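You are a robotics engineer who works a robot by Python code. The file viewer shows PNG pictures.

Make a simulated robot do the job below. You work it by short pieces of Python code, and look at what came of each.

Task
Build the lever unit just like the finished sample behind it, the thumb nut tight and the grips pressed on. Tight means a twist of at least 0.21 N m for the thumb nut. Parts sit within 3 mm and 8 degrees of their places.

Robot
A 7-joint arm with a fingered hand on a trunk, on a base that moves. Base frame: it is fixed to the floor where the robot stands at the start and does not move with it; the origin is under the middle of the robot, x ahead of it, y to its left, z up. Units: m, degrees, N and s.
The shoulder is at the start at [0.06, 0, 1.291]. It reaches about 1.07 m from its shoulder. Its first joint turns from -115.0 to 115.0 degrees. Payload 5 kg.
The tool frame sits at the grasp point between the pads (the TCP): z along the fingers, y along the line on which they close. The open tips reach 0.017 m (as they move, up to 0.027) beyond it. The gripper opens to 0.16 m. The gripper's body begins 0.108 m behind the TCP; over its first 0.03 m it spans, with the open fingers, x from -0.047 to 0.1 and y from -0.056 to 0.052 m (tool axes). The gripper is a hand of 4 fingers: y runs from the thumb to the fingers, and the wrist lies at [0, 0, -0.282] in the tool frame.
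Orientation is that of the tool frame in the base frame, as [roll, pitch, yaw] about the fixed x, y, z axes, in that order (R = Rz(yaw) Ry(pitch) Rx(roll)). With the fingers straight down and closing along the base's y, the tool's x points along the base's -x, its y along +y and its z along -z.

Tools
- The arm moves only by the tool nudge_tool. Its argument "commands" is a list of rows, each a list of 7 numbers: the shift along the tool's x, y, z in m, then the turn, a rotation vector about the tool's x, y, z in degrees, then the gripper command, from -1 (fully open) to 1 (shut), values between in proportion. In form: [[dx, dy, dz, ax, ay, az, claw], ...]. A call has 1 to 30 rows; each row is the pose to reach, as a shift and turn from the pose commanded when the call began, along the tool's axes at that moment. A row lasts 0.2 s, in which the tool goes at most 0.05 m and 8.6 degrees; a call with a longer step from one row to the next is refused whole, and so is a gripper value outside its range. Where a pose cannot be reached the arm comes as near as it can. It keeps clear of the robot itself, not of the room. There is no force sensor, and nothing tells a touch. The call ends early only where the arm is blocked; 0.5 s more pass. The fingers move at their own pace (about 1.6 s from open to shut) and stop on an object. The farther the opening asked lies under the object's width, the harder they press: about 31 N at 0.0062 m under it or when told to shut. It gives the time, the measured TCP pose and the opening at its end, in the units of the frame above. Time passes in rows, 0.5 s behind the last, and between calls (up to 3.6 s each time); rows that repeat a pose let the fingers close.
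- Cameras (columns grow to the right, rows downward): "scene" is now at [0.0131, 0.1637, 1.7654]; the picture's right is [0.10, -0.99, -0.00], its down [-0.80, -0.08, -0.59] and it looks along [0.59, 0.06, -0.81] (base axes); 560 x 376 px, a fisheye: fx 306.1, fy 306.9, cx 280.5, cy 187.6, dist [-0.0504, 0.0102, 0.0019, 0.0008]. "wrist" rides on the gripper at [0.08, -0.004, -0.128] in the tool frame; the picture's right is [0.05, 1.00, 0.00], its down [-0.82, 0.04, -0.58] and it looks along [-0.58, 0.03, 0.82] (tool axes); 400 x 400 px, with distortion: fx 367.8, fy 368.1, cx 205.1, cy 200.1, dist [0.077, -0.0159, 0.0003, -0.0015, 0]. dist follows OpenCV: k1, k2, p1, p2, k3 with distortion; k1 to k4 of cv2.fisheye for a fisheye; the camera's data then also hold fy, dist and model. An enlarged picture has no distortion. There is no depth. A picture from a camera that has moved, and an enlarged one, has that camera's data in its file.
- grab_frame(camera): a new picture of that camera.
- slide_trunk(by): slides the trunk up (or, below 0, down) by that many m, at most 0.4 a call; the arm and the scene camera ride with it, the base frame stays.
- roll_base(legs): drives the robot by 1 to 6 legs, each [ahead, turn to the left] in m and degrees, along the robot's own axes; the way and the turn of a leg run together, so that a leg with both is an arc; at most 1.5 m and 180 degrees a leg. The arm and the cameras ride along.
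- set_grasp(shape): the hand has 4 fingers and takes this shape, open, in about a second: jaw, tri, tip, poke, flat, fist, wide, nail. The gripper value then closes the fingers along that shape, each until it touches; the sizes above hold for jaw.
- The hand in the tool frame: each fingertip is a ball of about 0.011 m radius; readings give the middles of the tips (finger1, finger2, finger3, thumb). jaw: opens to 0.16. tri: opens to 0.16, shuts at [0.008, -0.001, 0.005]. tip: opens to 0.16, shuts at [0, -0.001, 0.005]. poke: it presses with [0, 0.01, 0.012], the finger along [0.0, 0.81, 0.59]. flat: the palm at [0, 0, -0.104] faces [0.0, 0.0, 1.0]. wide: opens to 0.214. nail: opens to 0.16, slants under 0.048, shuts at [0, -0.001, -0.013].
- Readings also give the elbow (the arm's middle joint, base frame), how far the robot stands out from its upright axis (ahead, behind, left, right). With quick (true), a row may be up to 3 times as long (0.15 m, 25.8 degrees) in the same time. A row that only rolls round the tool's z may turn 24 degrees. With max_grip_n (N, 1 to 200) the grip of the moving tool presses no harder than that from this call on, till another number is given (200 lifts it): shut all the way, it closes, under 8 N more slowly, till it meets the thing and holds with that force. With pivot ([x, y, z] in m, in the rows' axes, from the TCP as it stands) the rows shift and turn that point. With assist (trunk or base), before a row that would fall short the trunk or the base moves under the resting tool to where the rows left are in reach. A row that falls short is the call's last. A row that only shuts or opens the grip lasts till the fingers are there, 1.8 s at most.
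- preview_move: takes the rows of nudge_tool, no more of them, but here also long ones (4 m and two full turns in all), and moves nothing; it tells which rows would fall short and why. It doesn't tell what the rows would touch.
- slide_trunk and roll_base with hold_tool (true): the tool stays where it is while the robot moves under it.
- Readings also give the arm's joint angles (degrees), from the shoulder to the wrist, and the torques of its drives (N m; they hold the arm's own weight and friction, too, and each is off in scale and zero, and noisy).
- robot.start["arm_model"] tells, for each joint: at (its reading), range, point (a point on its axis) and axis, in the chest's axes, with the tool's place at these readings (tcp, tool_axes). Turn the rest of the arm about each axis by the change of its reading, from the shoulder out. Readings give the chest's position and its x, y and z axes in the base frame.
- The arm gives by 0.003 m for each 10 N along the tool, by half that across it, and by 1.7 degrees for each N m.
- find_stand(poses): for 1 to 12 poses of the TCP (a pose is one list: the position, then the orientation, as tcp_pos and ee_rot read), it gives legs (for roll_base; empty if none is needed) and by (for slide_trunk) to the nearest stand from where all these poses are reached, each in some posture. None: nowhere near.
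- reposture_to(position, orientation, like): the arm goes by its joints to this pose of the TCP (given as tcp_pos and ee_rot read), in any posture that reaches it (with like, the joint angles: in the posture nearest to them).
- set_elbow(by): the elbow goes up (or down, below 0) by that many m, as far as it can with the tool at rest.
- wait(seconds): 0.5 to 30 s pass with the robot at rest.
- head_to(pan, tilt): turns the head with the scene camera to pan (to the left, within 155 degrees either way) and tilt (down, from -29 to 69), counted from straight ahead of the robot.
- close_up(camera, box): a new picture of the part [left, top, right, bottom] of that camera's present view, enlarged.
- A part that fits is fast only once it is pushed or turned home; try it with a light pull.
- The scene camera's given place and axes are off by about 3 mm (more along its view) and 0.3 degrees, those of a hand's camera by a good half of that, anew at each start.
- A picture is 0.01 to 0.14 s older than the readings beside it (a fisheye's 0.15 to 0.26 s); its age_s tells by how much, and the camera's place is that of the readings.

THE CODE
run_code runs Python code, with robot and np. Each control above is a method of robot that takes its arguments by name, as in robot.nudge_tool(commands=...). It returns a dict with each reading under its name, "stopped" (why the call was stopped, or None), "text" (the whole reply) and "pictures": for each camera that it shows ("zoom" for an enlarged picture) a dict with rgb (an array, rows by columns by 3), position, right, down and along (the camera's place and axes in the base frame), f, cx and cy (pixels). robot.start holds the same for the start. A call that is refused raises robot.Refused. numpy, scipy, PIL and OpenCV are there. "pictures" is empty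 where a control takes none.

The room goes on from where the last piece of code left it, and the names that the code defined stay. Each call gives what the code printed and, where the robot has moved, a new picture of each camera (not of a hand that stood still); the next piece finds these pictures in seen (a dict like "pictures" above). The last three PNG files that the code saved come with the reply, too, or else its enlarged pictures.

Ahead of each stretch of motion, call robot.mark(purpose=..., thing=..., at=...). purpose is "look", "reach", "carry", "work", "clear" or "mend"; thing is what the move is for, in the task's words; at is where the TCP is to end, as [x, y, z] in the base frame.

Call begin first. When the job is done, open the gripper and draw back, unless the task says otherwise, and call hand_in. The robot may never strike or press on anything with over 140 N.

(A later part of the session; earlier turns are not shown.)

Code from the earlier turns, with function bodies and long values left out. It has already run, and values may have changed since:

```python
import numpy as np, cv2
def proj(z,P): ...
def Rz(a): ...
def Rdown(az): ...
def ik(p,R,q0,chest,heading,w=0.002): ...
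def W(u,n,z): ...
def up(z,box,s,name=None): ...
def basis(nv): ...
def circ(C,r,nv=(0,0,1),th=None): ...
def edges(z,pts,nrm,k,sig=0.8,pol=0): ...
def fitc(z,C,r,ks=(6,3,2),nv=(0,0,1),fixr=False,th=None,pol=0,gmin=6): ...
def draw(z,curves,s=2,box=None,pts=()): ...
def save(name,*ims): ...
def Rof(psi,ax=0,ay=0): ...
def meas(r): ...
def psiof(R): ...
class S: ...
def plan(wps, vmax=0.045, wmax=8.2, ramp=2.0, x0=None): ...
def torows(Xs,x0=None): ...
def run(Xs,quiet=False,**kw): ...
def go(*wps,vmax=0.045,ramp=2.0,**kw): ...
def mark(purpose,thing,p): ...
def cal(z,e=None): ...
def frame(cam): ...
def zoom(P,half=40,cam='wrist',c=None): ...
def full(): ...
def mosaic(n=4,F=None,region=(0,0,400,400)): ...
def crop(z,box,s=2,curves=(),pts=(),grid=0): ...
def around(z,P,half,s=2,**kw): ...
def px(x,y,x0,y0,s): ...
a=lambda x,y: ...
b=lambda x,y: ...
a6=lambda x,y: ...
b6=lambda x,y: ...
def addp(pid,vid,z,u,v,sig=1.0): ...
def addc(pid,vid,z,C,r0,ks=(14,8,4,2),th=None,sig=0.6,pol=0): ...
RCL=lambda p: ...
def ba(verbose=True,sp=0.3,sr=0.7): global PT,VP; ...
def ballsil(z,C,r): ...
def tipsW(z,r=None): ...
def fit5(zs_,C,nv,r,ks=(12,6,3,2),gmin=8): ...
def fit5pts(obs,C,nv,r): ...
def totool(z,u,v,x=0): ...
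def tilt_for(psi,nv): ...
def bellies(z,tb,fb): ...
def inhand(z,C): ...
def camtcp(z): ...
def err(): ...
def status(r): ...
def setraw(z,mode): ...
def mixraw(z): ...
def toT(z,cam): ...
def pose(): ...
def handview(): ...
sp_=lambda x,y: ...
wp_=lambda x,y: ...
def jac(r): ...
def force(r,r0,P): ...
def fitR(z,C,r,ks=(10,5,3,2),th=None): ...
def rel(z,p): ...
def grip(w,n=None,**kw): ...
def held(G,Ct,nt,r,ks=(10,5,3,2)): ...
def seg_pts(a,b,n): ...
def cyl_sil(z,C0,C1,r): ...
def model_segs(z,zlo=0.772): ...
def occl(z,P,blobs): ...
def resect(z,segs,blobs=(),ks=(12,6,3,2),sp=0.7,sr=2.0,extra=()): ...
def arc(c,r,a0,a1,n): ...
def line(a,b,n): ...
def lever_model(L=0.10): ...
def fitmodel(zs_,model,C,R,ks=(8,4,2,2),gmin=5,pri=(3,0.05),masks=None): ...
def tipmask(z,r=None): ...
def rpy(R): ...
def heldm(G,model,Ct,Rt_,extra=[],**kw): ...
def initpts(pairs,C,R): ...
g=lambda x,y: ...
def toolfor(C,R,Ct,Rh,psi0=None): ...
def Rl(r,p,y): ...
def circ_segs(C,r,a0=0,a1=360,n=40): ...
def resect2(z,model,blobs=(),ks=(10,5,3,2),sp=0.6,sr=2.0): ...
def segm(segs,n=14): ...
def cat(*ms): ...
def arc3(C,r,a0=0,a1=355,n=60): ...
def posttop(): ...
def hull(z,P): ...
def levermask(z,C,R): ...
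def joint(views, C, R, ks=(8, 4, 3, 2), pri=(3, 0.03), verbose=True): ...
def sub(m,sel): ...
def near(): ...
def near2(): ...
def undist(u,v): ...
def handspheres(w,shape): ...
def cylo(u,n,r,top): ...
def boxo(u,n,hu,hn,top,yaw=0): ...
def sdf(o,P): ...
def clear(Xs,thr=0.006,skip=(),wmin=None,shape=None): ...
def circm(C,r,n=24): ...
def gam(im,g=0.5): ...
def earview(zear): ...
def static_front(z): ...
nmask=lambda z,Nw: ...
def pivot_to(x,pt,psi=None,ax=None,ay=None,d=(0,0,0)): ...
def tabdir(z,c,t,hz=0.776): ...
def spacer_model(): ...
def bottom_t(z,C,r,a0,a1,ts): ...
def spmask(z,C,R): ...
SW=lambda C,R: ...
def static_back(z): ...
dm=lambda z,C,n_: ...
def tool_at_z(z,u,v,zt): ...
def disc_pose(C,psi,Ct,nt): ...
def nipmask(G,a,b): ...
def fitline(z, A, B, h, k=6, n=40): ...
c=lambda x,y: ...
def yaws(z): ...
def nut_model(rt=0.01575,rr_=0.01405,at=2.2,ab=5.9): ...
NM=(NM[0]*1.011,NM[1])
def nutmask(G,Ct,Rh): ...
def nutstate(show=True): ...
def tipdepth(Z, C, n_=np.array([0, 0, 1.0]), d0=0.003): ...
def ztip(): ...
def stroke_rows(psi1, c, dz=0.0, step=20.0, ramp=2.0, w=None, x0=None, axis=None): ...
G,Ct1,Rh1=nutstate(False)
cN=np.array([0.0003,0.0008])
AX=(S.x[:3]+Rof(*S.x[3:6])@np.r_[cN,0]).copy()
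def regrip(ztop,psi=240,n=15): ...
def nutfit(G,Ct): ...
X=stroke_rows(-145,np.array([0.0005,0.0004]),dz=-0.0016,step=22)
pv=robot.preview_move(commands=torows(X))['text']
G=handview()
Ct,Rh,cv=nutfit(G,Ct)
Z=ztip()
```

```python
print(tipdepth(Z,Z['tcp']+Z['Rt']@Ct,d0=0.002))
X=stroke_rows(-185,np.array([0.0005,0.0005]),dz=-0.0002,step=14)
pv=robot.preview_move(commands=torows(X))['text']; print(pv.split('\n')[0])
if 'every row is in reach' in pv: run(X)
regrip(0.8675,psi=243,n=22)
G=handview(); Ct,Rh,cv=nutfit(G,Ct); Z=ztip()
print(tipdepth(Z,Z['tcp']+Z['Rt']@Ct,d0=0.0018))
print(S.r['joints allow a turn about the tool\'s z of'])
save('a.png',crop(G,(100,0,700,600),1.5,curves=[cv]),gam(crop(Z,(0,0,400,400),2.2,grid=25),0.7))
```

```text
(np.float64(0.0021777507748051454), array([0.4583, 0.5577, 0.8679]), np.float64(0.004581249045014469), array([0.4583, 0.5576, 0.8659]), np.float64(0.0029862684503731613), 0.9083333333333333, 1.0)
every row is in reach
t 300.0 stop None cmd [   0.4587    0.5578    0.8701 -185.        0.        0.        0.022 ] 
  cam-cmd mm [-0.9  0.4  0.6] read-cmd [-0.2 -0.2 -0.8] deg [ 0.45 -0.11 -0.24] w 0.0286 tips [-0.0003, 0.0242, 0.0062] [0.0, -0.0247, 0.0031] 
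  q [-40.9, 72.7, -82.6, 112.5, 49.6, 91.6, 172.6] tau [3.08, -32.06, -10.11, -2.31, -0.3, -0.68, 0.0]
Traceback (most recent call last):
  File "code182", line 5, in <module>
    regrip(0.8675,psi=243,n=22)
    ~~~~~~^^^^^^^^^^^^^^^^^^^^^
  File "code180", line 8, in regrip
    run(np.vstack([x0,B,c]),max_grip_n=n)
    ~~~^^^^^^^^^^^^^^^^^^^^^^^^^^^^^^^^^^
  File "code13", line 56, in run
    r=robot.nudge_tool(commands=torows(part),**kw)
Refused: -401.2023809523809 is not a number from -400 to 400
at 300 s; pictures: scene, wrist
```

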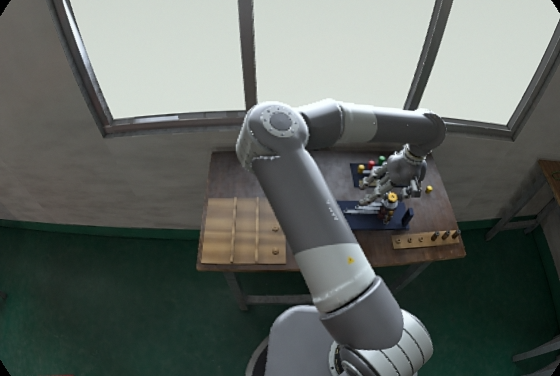

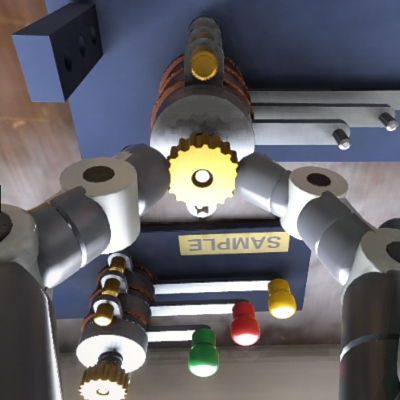

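```python
regrip(0.8677,psi=213,n=20)
G=handview(); Ct,Rh,cv=nutfit(G,Ct); Z=ztip()
print(tipdepth(Z,Z['tcp']+Z['Rt']@Ct,d0=0.002)[0]); yw0=rpy(Rh)[2]
X=stroke_rows(-107,Ct*0.8,dz=-0.0012,step=22)
if 0.026<S.r['width']<0.031: run(X)
G=handview(); Ct,Rh,cv=nutfit(G,Ct); Z=ztip()
print(tipdepth(Z,Z['tcp']+Z['Rt']@Ct,d0=0.001)[0],'in-hand yaw change',(rpy(Rh)[2]-yw0+10)%20-10)
save('a.png',crop(G,(100,0,700,600),1.5,curves=[cv]),gam(crop(Z,(0,0,400,400),2.2,grid=25),0.7))
```

```text
t 306.7 stop None cmd [  0.4582   0.5579   0.8705 213.       0.       0.       0.022 ] 
  cam-cmd mm [ 0.5 -0.2  0.3] read-cmd [ 0.4 -1.5 -0.5] deg [-0.1  -0.21  0.01] w 0.0286 tips [0.0001, 0.0233, 0.0053] [0.0, -0.0247, 0.0031] 
  q [19.9, 30.0, 5.6, 112.2, -16.2, 44.3, -152.3] tau [0.12, -34.25, 0.39, -7.03, 0.05, 0.24, 0.03]
mosaic 763 688 1124 1.1 s
nut [0.4575 0.5586 0.8668] in hand [-0.0012  0.0004  0.0038] rpy [0.42 0.96 3.37] yaw mod20 3.37 q 0.96
0.0020559289096786946
t 310.5 stop None cmd [   0.4584    0.5585    0.8693 -107.        0.        0.        0.022 ] 
  cam-cmd mm [ 0.3 -0.3 -0.1] read-cmd [ 0.1 -2.1 -0.8] deg [-0.12 -0.04 -0.34] w 0.028 tips [0.0003, 0.0229, 0.0055] [0.0, -0.0247, 0.0031] 
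  q [-37.2, 58.9, -71.4, 112.1, 44.0, 74.9, 106.4] tau [-0.65, -33.42, -8.49, -4.9, 0.18, 0.21, 0.08]
mosaic 763 688 1124 1.3 s
nut [0.4581 0.5577 0.8665] in hand [-0.0003  0.0008  0.0027] rpy [-0.15  0.17  2.5 ] yaw mod20 2.5 q 0.94
0.00067467861379548 in-hand yaw change 0.6999999999999957
at 310 s; pictures: scene, wrist, a.png
```

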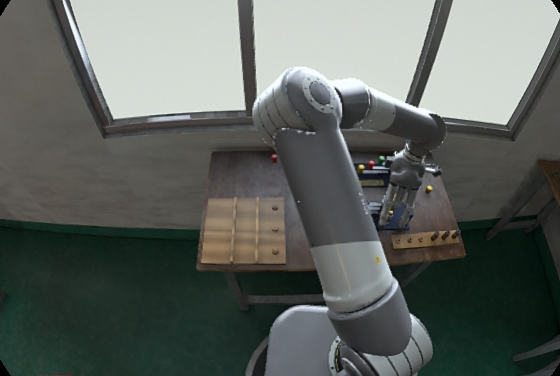

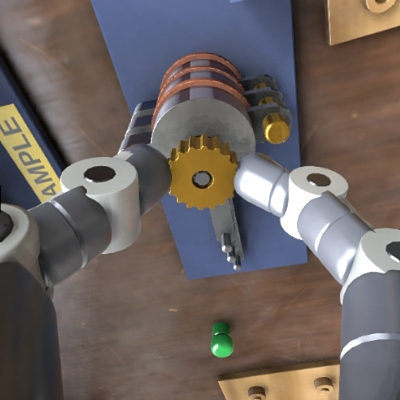

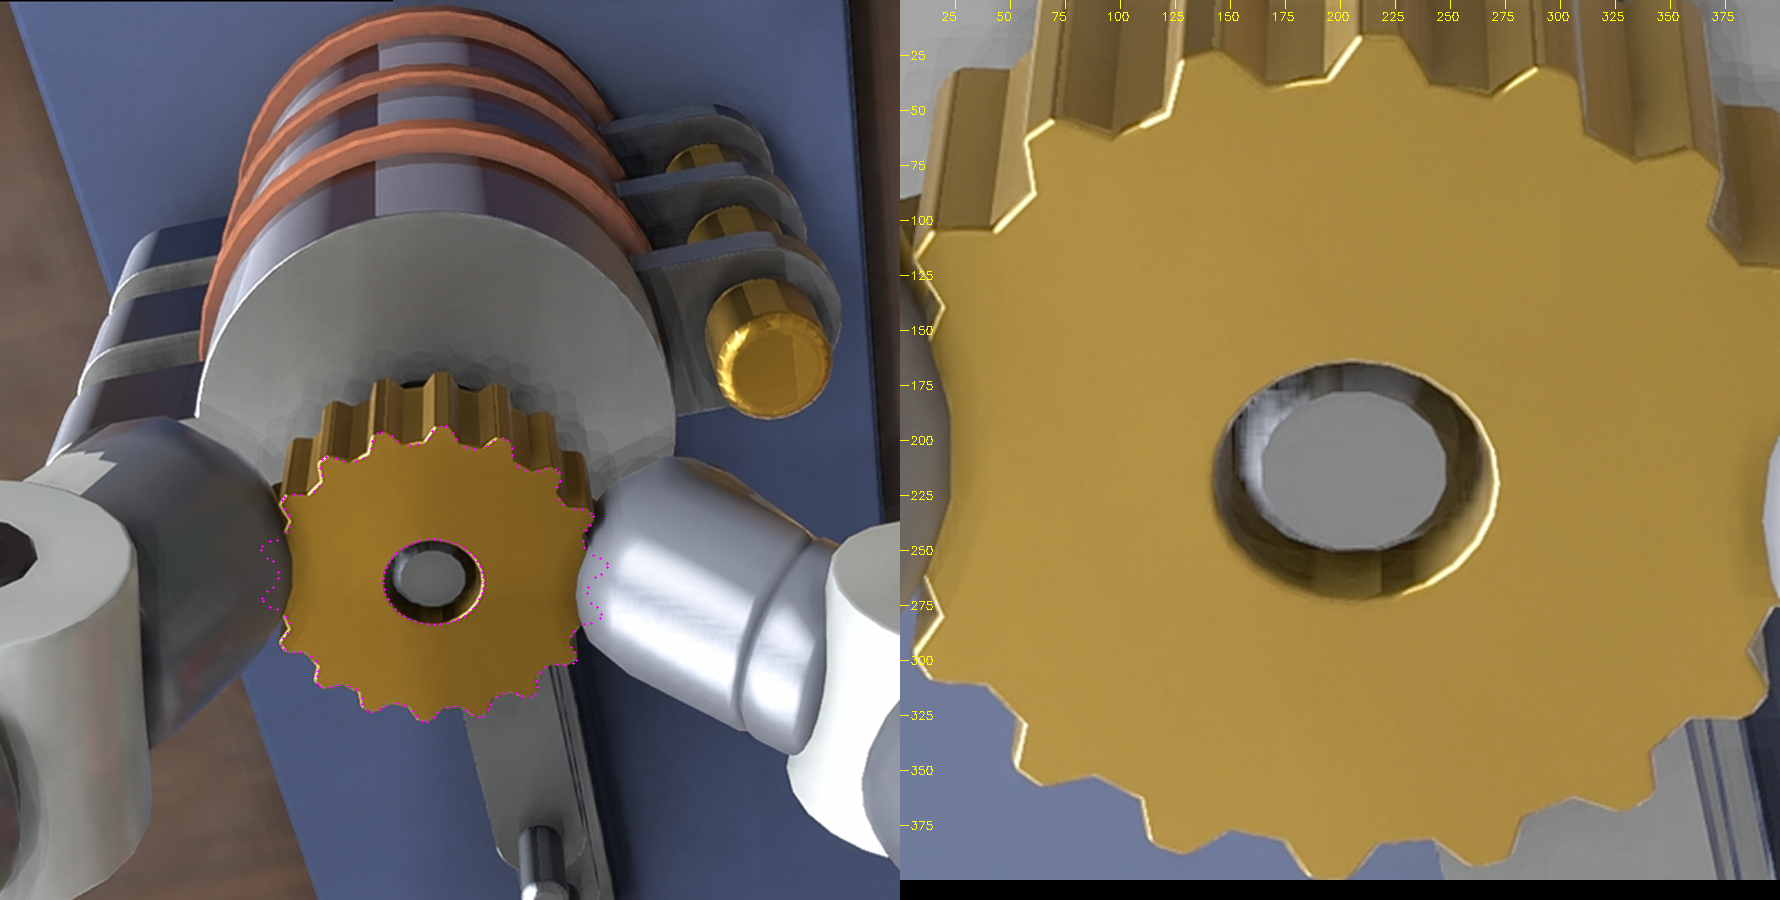

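```python
def turn(dpsi,step=6.0,**kw):
    global Ct,Rh,G,Z
    y0=rpy(Rh)[2]
    run(stroke_rows(S.x[3]-dpsi,Ct*0.8,dz=-0.0015*dpsi/360,step=step),**kw)
    G=handview(); Ct,Rh,cv=nutfit(G,Ct); Z=ztip()
    print('depth',tipdepth(Z,Z['tcp']+Z['Rt']@Ct,d0=0.0005)[0],'in-hand yaw change',round((rpy(Rh)[2]-y0+10)%20-10,2),'tau7',S.r['joint torques'][6],S.r['joints allow a turn about the tool\'s z of'])
    save('a.png',crop(G,(100,0,700,600),1.5,curves=[cv]),gam(crop(Z,(0,0,400,400),2.2,grid=25),0.7))
t7=np.array([r['joint torques'][6] for x,r in S.log]); print(t7.mean(),t7.std())
turn(35)
```

```text
0.10198581560283689 0.0578726880812809
t 312.3 stop None cmd [   0.4587    0.5582    0.8692 -142.        0.        0.        0.022 ] 
  cam-cmd mm [-1.2 -0.1  0.9] read-cmd [-0.1 -2.2 -0.8] deg [-0.15  0.31  0.06] w 0.028 tips [0.0003, 0.0229, 0.0055] [0.0, -0.0247, 0.0031] 
  q [-39.2, 65.6, -77.0, 112.0, 47.0, 83.2, 135.0] tau [-0.59, -32.25, -9.39, -4.14, 0.17, 0.2, 0.16]
mosaic 763 688 1124 1.3 s
nut [0.4572 0.5581 0.8666] in hand [-0.0005  0.0007  0.003 ] rpy [ 0.43 -0.43  7.39] yaw mod20 7.39 q 0.89
depth 0.0007740144962945173 in-hand yaw change 0.31 tau7 0.16 [70.0, -360.0]
at 312 s; pictures: scene, wrist, a.png
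```

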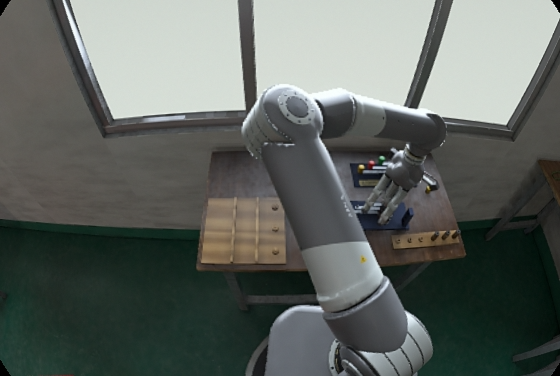

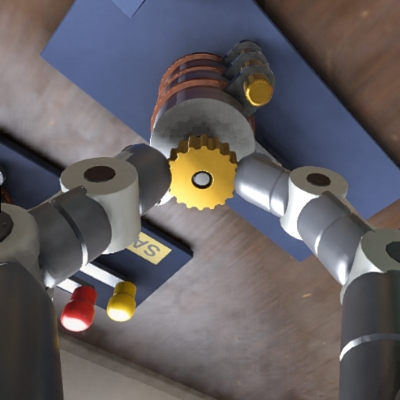

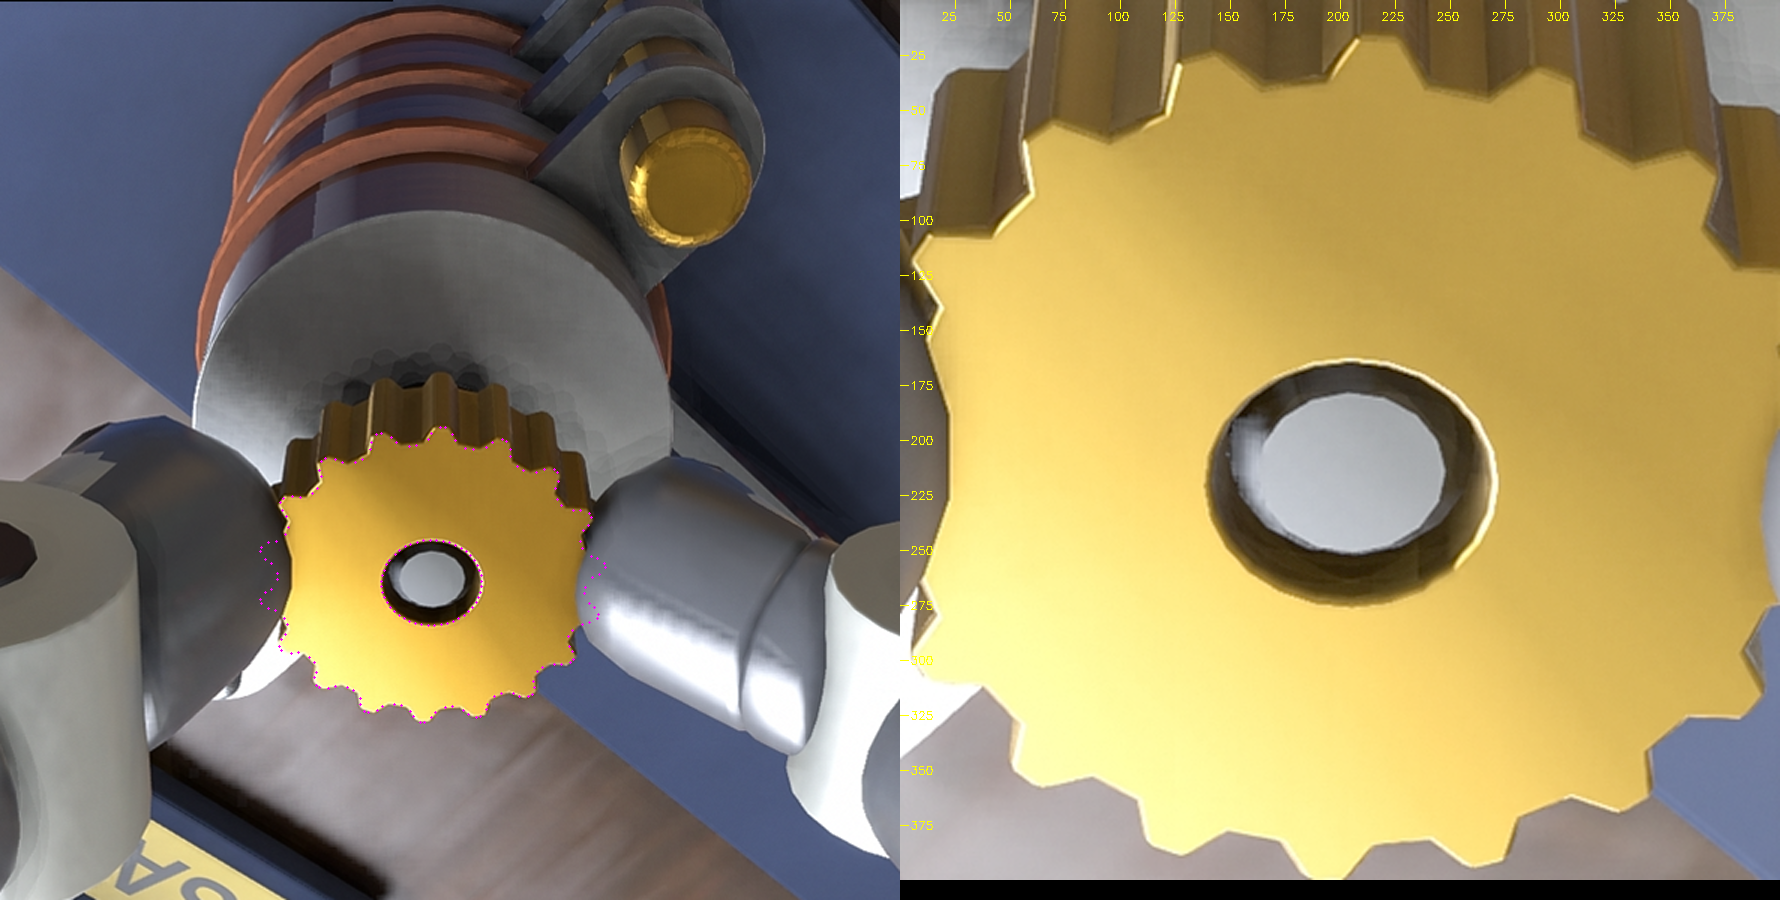

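```python
regrip(0.8667,psi=130,n=22)
G=handview(); Ct,Rh,cv=nutfit(G,Ct)
turn(45,step=7)
```

```text
t 317.8 stop None cmd [  0.4583   0.5573   0.8695 130.       0.       0.       0.022 ] 
  cam-cmd mm [-0.3 -1.  -0.4] read-cmd [ 1.7 -0.3 -1.1] deg [ 0.08  0.02 -0.06] w 0.028 tips [0.0007, 0.0233, 0.006] [0.0, -0.0247, 0.0031] 
  q [4.0, 30.5, -13.6, 112.6, -0.1, 44.1, -82.5] tau [0.48, -35.44, -2.06, -6.57, -0.17, -0.06, 0.02]
mosaic 763 688 1124 1.5 s
nut [0.4572 0.5577 0.8674] in hand [0.0002 0.0013 0.0019] rpy [0.49 0.49 7.88] yaw mod20 7.88 q 0.83
t 319.9 stop None cmd [ 0.4576  0.557   0.8693 85.      0.      0.      0.022 ] 
  cam-cmd mm [-0.8 -0.2 -0.9] read-cmd [-0.3 -0.8 -1. ] deg [-0.01  0.13  0.13] w 0.0278 tips [0.0007, 0.0233, 0.006] [0.0001, -0.024, 0.0041] 
  q [-6.1, 32.4, -25.7, 112.5, 9.5, 46.2, -46.6] tau [-0.05, -33.51, -2.22, -6.73, 0.08, 0.02, 0.09]
mosaic 763 688 1124 1.3 s
nut [0.4572 0.5581 0.8668] in hand [0.0001 0.0012 0.0021] rpy [-0.11 -0.38  4.42] yaw mod20 4.42 q 0.91
depth 0.0003847008996335221 in-hand yaw change -1.44 tau7 0.09 [300.0, -180.0]
at 320 s; pictures: scene, wrist, a.png
```

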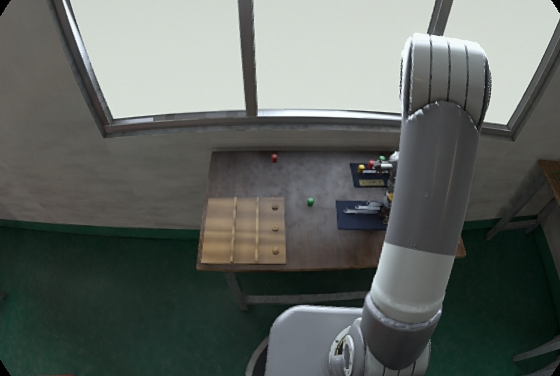

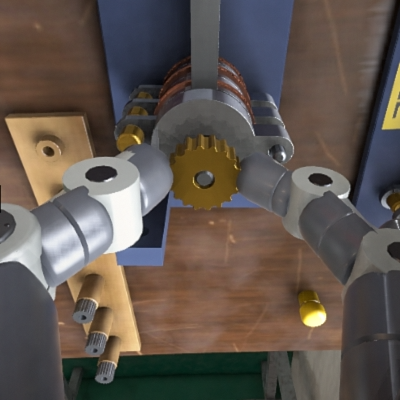

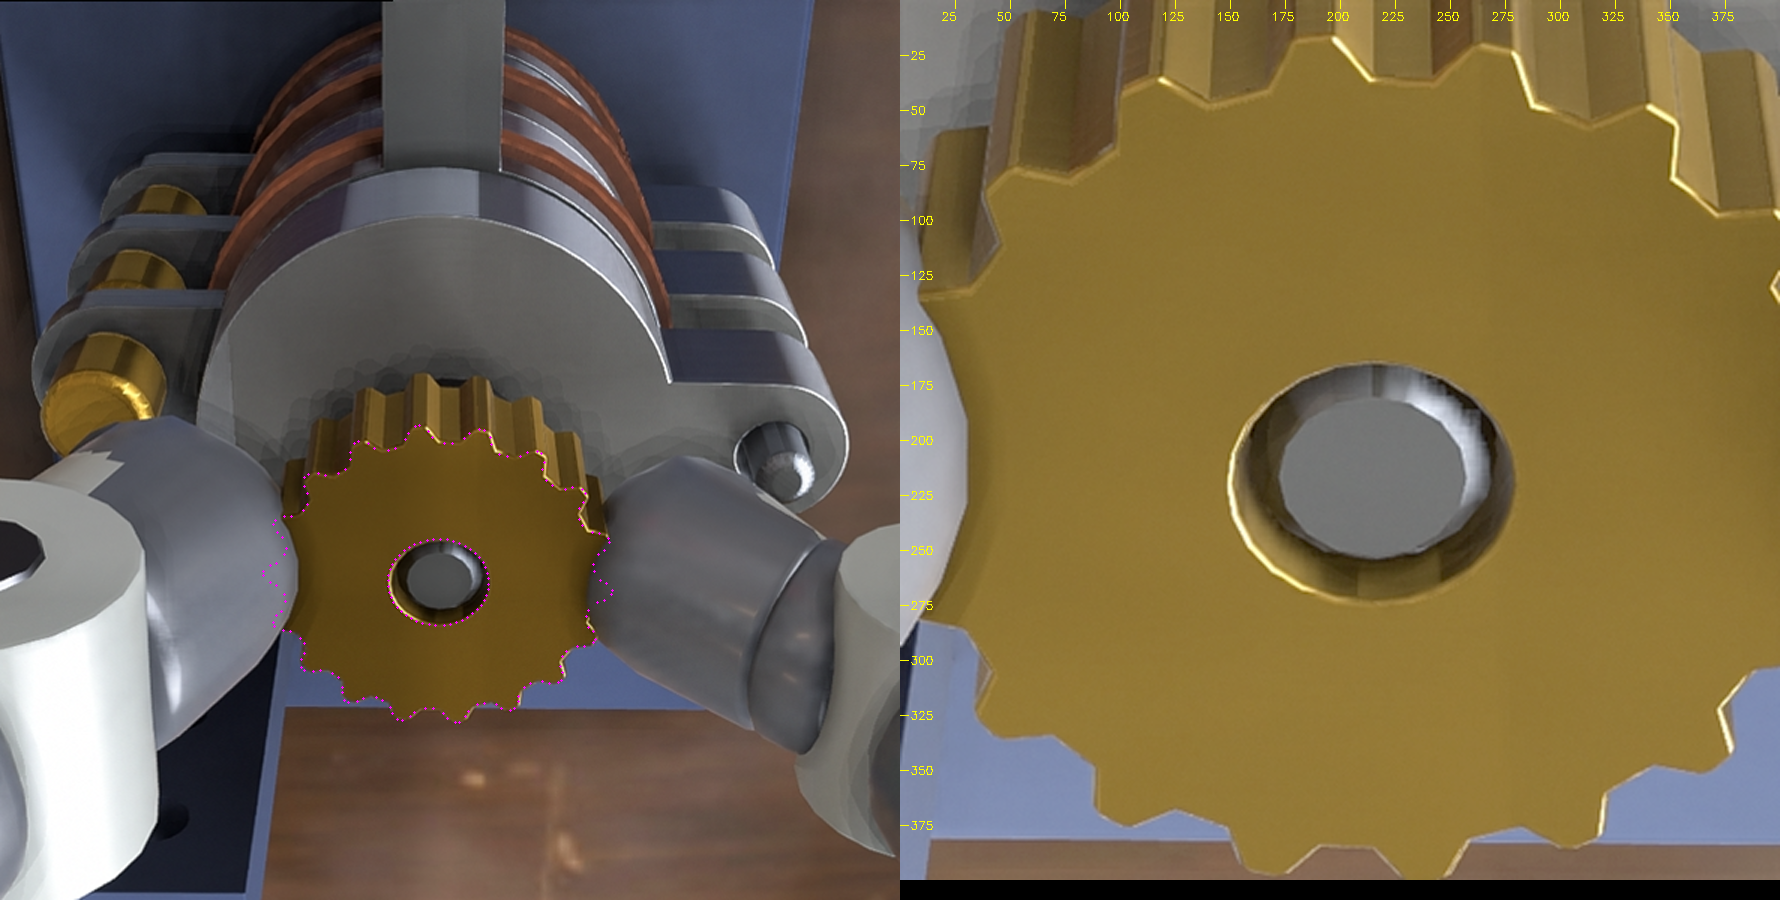

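```python
turn(25,step=5)
```

```text
t 321.5 stop None cmd [ 0.4572  0.5571  0.8692 60.      0.      0.      0.022 ] 
  cam-cmd mm [-1.1  1.1 -0.8] read-cmd [-0.2 -0.6 -1. ] deg [ 0.33  0.15 -0.03] w 0.0278 tips [0.0007, 0.0233, 0.006] [0.0001, -0.024, 0.0041] 
  q [-10.9, 33.7, -31.7, 112.7, 14.5, 47.3, -25.9] tau [-0.43, -32.76, -3.87, -6.67, 0.0, -0.06, 0.06]
mosaic 763 688 1124 1.1 s
nut [0.4572 0.5587 0.8666] in hand [0.0001 0.0013 0.0023] rpy [-0.76  0.14 19.6 ] yaw mod20 19.6 q 0.93
depth 0.0002636929846414732 in-hand yaw change -0.27 tau7 0.06 [280.0, -200.0]
at 322 s; pictures: scene, wrist, a.png
```

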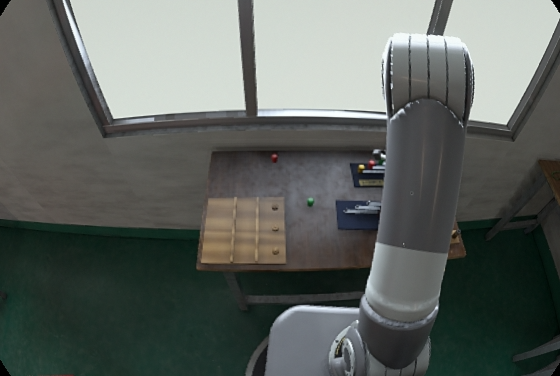

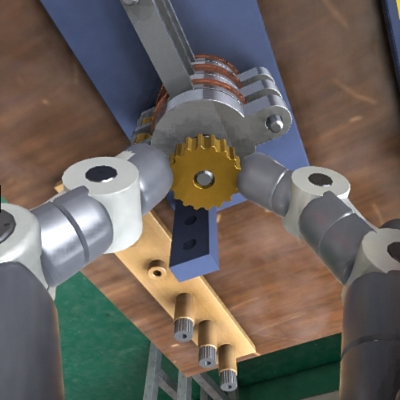

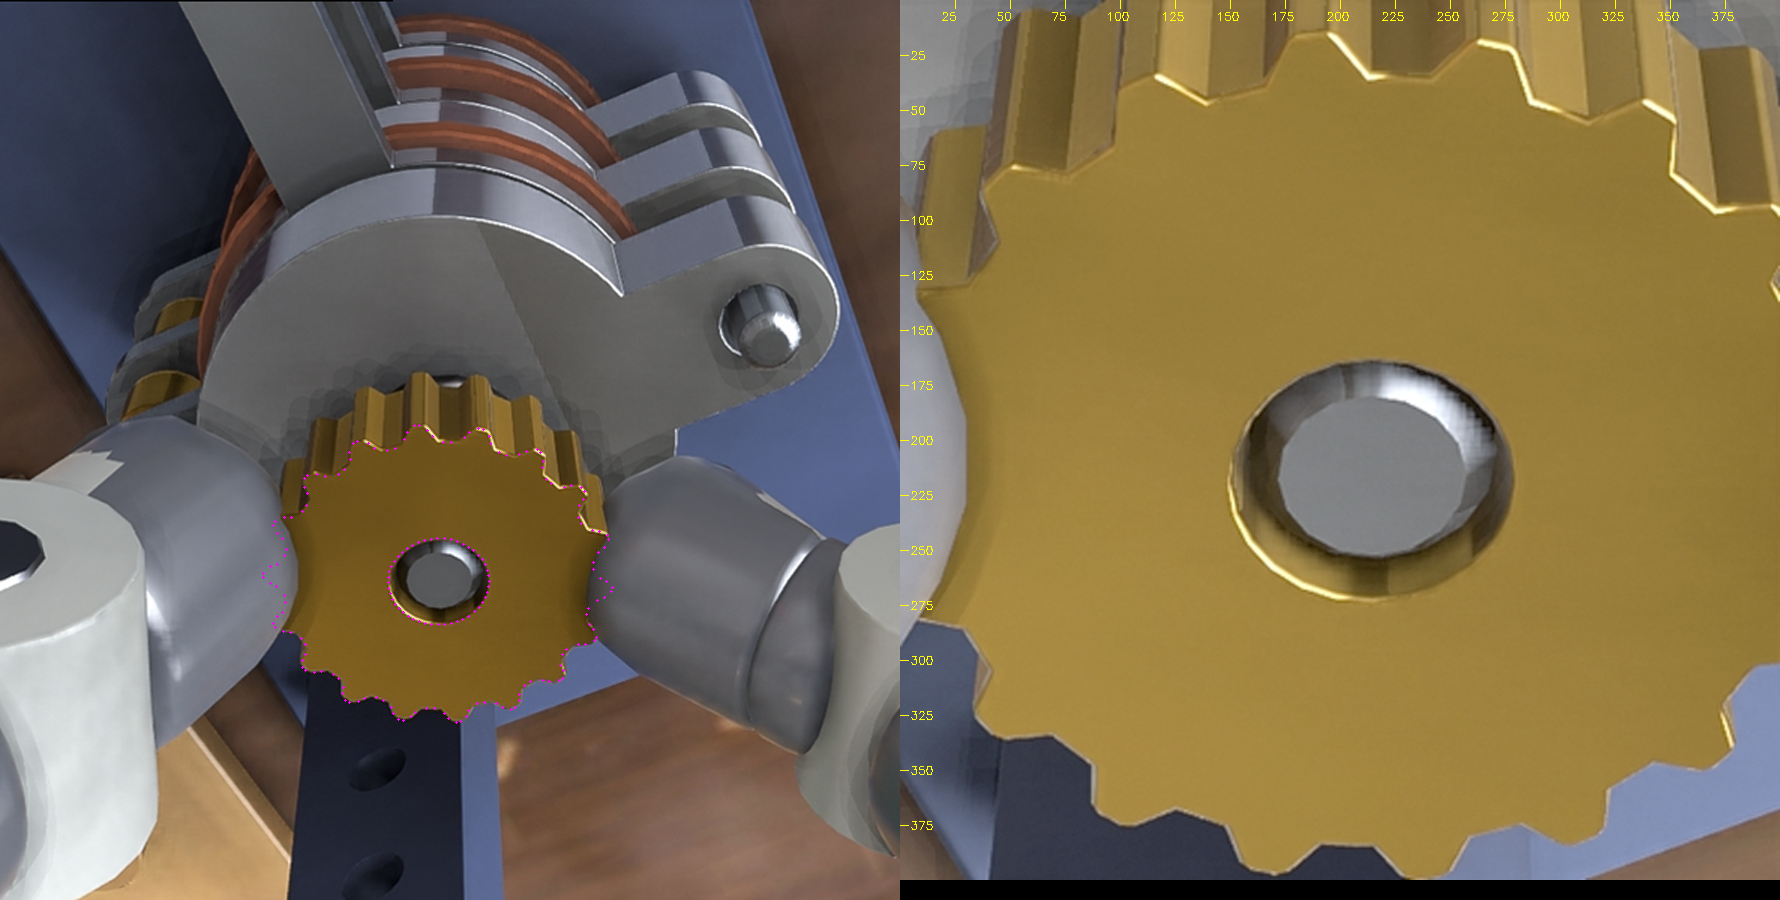

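```python
turn(45,step=6)
```

```text
t 323.8 stop None cmd [ 0.4567  0.5576  0.869  15.      0.      0.      0.022 ] 
  cam-cmd mm [-0.6  0.4  0.4] read-cmd [ 1.2 -0.3  0.5] deg [ 0.22 -0.06  0.1 ] w 0.0278 tips [0.0007, 0.0233, 0.006] [0.0001, -0.024, 0.0041] 
  q [-20.3, 38.1, -43.7, 112.7, 24.2, 51.4, 9.5] tau [0.2, -30.9, -4.84, -4.96, -0.08, 0.44, 0.14]
mosaic 763 688 1124 1.1 s
nut [0.4576 0.5586 0.8675] in hand [0.0004 0.0013 0.0018] rpy [ 0.1   0.03 -4.86] yaw mod20 15.14 q 0.84
depth 0.00022033875327224898 in-hand yaw change -0.47 tau7 0.14 [230.0, -250.0]
at 324 s; pictures: scene, wrist, a.png
```

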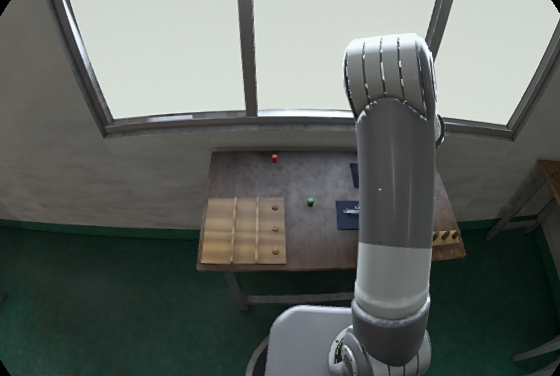

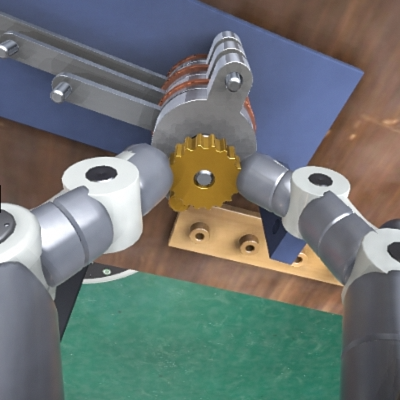

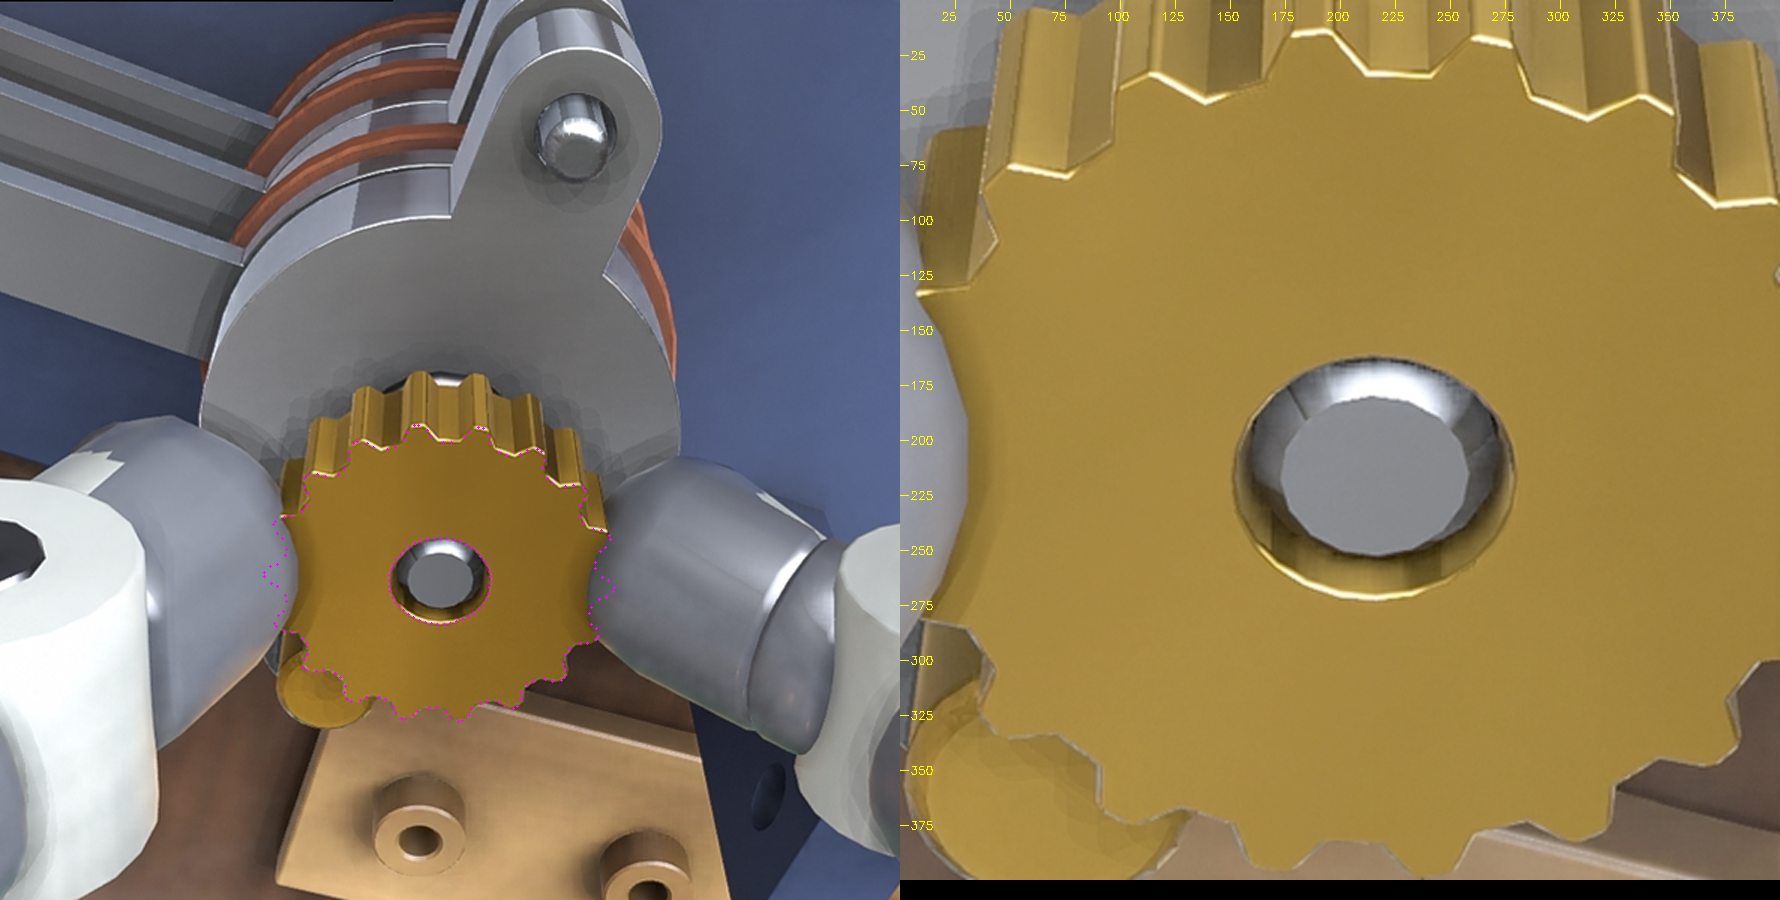

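```python
turn(50,step=6)
```

```text
t 326.2 stop None cmd [  0.4565   0.5586   0.8688 -35.       0.       0.       0.022 ] 
  cam-cmd mm [0.3 1.  0.9] read-cmd [ 1.1 -1.8 -2.3] deg [-0.01 -0.06  0.12] w 0.0274 tips [0.0007, 0.0233, 0.006] [0.0001, -0.024, 0.0041] 
  q [-29.2, 45.4, -56.4, 112.2, 33.9, 59.4, 48.5] tau [-0.9, -31.78, -6.43, -6.14, 0.07, 0.21, 0.05]
mosaic 763 688 1124 1.1 s
nut [0.4582 0.5589 0.8682] in hand [0.0007 0.0014 0.0011] rpy [0.62 0.15 5.21] yaw mod20 5.21 q 0.84
depth -6.12686226187735e-05 in-hand yaw change -0.07 tau7 0.05 [180.0, -300.0]
at 326 s; pictures: scene, wrist, a.png
```

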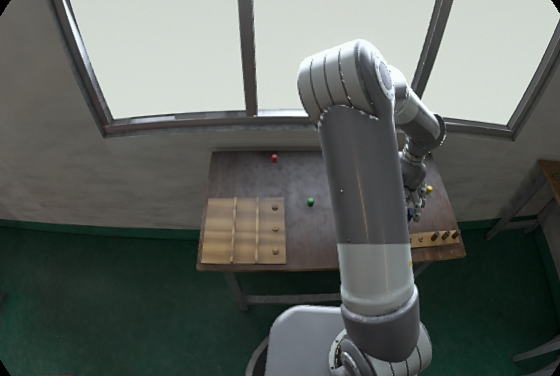

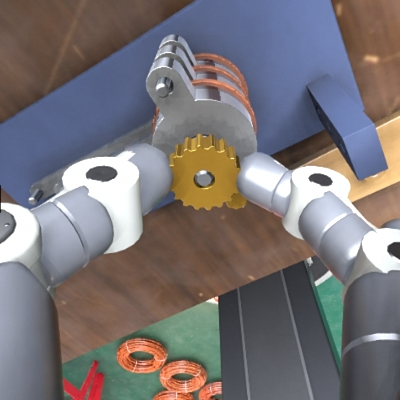

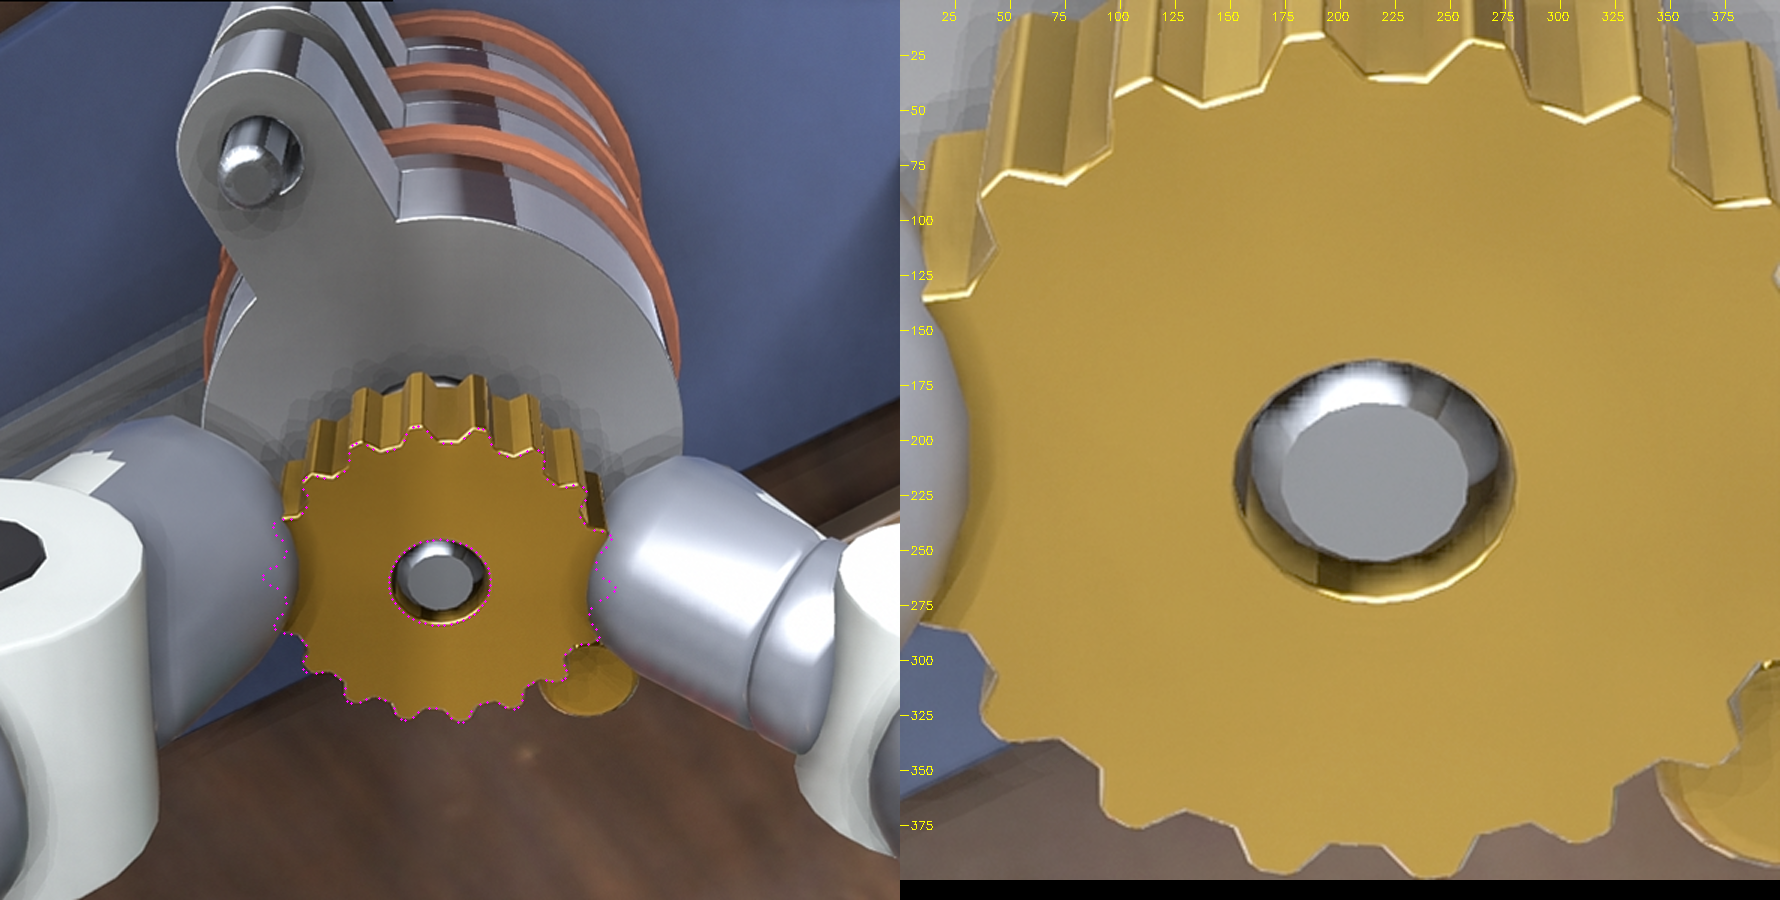

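```python
turn(70,step=8)
```

```text
t 328.6 stop None cmd [   0.4575    0.5596    0.8685 -105.        0.        0.        0.022 ] 
  cam-cmd mm [ 1.1 -0.9  0.1] read-cmd [ 1.3 -0.7 -1. ] deg [-0.16 -0.25  0.03] w 0.0275 tips [0.0007, 0.0233, 0.006] [0.0001, -0.024, 0.0041] 
  q [-37.0, 58.2, -70.6, 112.0, 43.7, 73.6, 105.0] tau [-2.68, -31.76, -7.66, -4.56, 0.19, 0.98, 0.03]
mosaic 763 688 1124 1.2 s
nut [0.4579 0.5577 0.8662] in hand [0.0002 0.0014 0.0024] rpy [ 0.04  0.23 -4.35] yaw mod20 15.65 q 0.88
depth -0.00021415632822748112 in-hand yaw change -0.47 tau7 0.03 [110.0, -360.0]
at 329 s; pictures: scene, wrist, a.png
```

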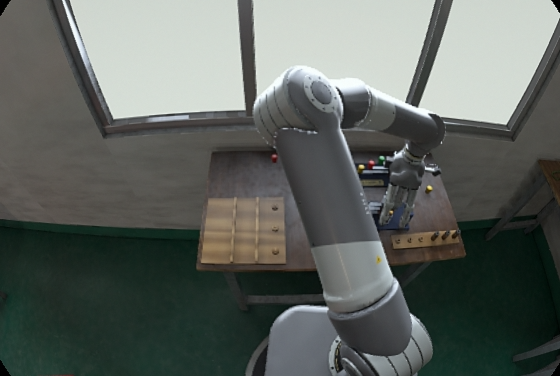

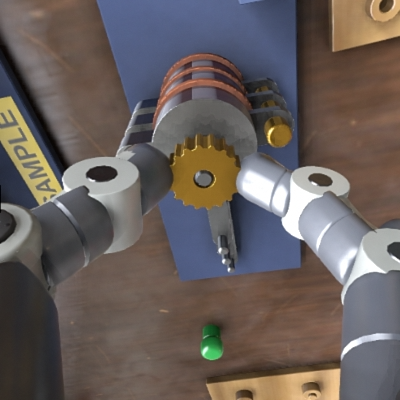

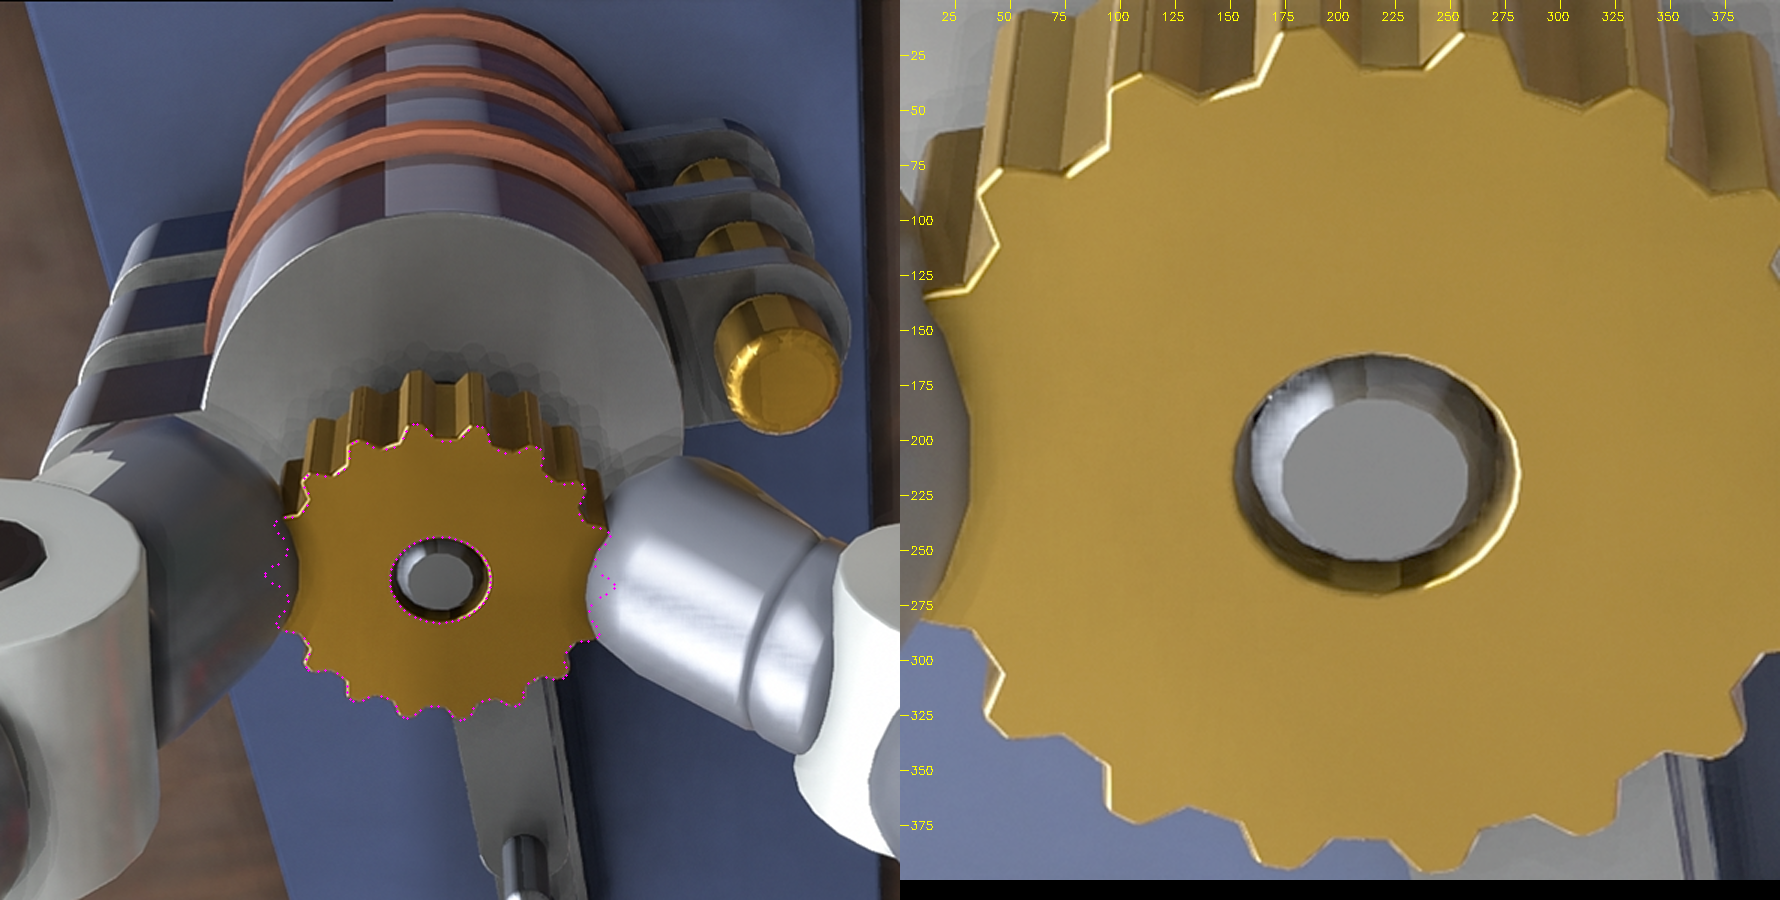

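```python
turn(55,step=8)
```

```text
t 330.7 stop None cmd [   0.4584    0.559     0.8683 -160.        0.        0.        0.022 ] 
  cam-cmd mm [ 1.2 -0.5  0.2] read-cmd [ 0.  -2.1 -0.5] deg [-0.14 -0.    0.01] w 0.0272 tips [0.0007, 0.0233, 0.006] [0.0001, -0.024, 0.0041] 
  q [-40.0, 69.6, -79.9, 112.0, 48.4, 87.7, 150.0] tau [-0.38, -32.62, -9.94, -3.47, 0.33, 0.45, 0.09]
mosaic 763 688 1124 1.1 s
nut [0.4577 0.5586 0.8655] in hand [-0.0002  0.0013  0.0029] rpy [ 0.24 -0.38  1.41] yaw mod20 1.41 q 0.93
depth -0.00023671913166628587 in-hand yaw change -0.77 tau7 0.09 [60.0, -360.0]
at 331 s; pictures: scene, wrist, a.png
```

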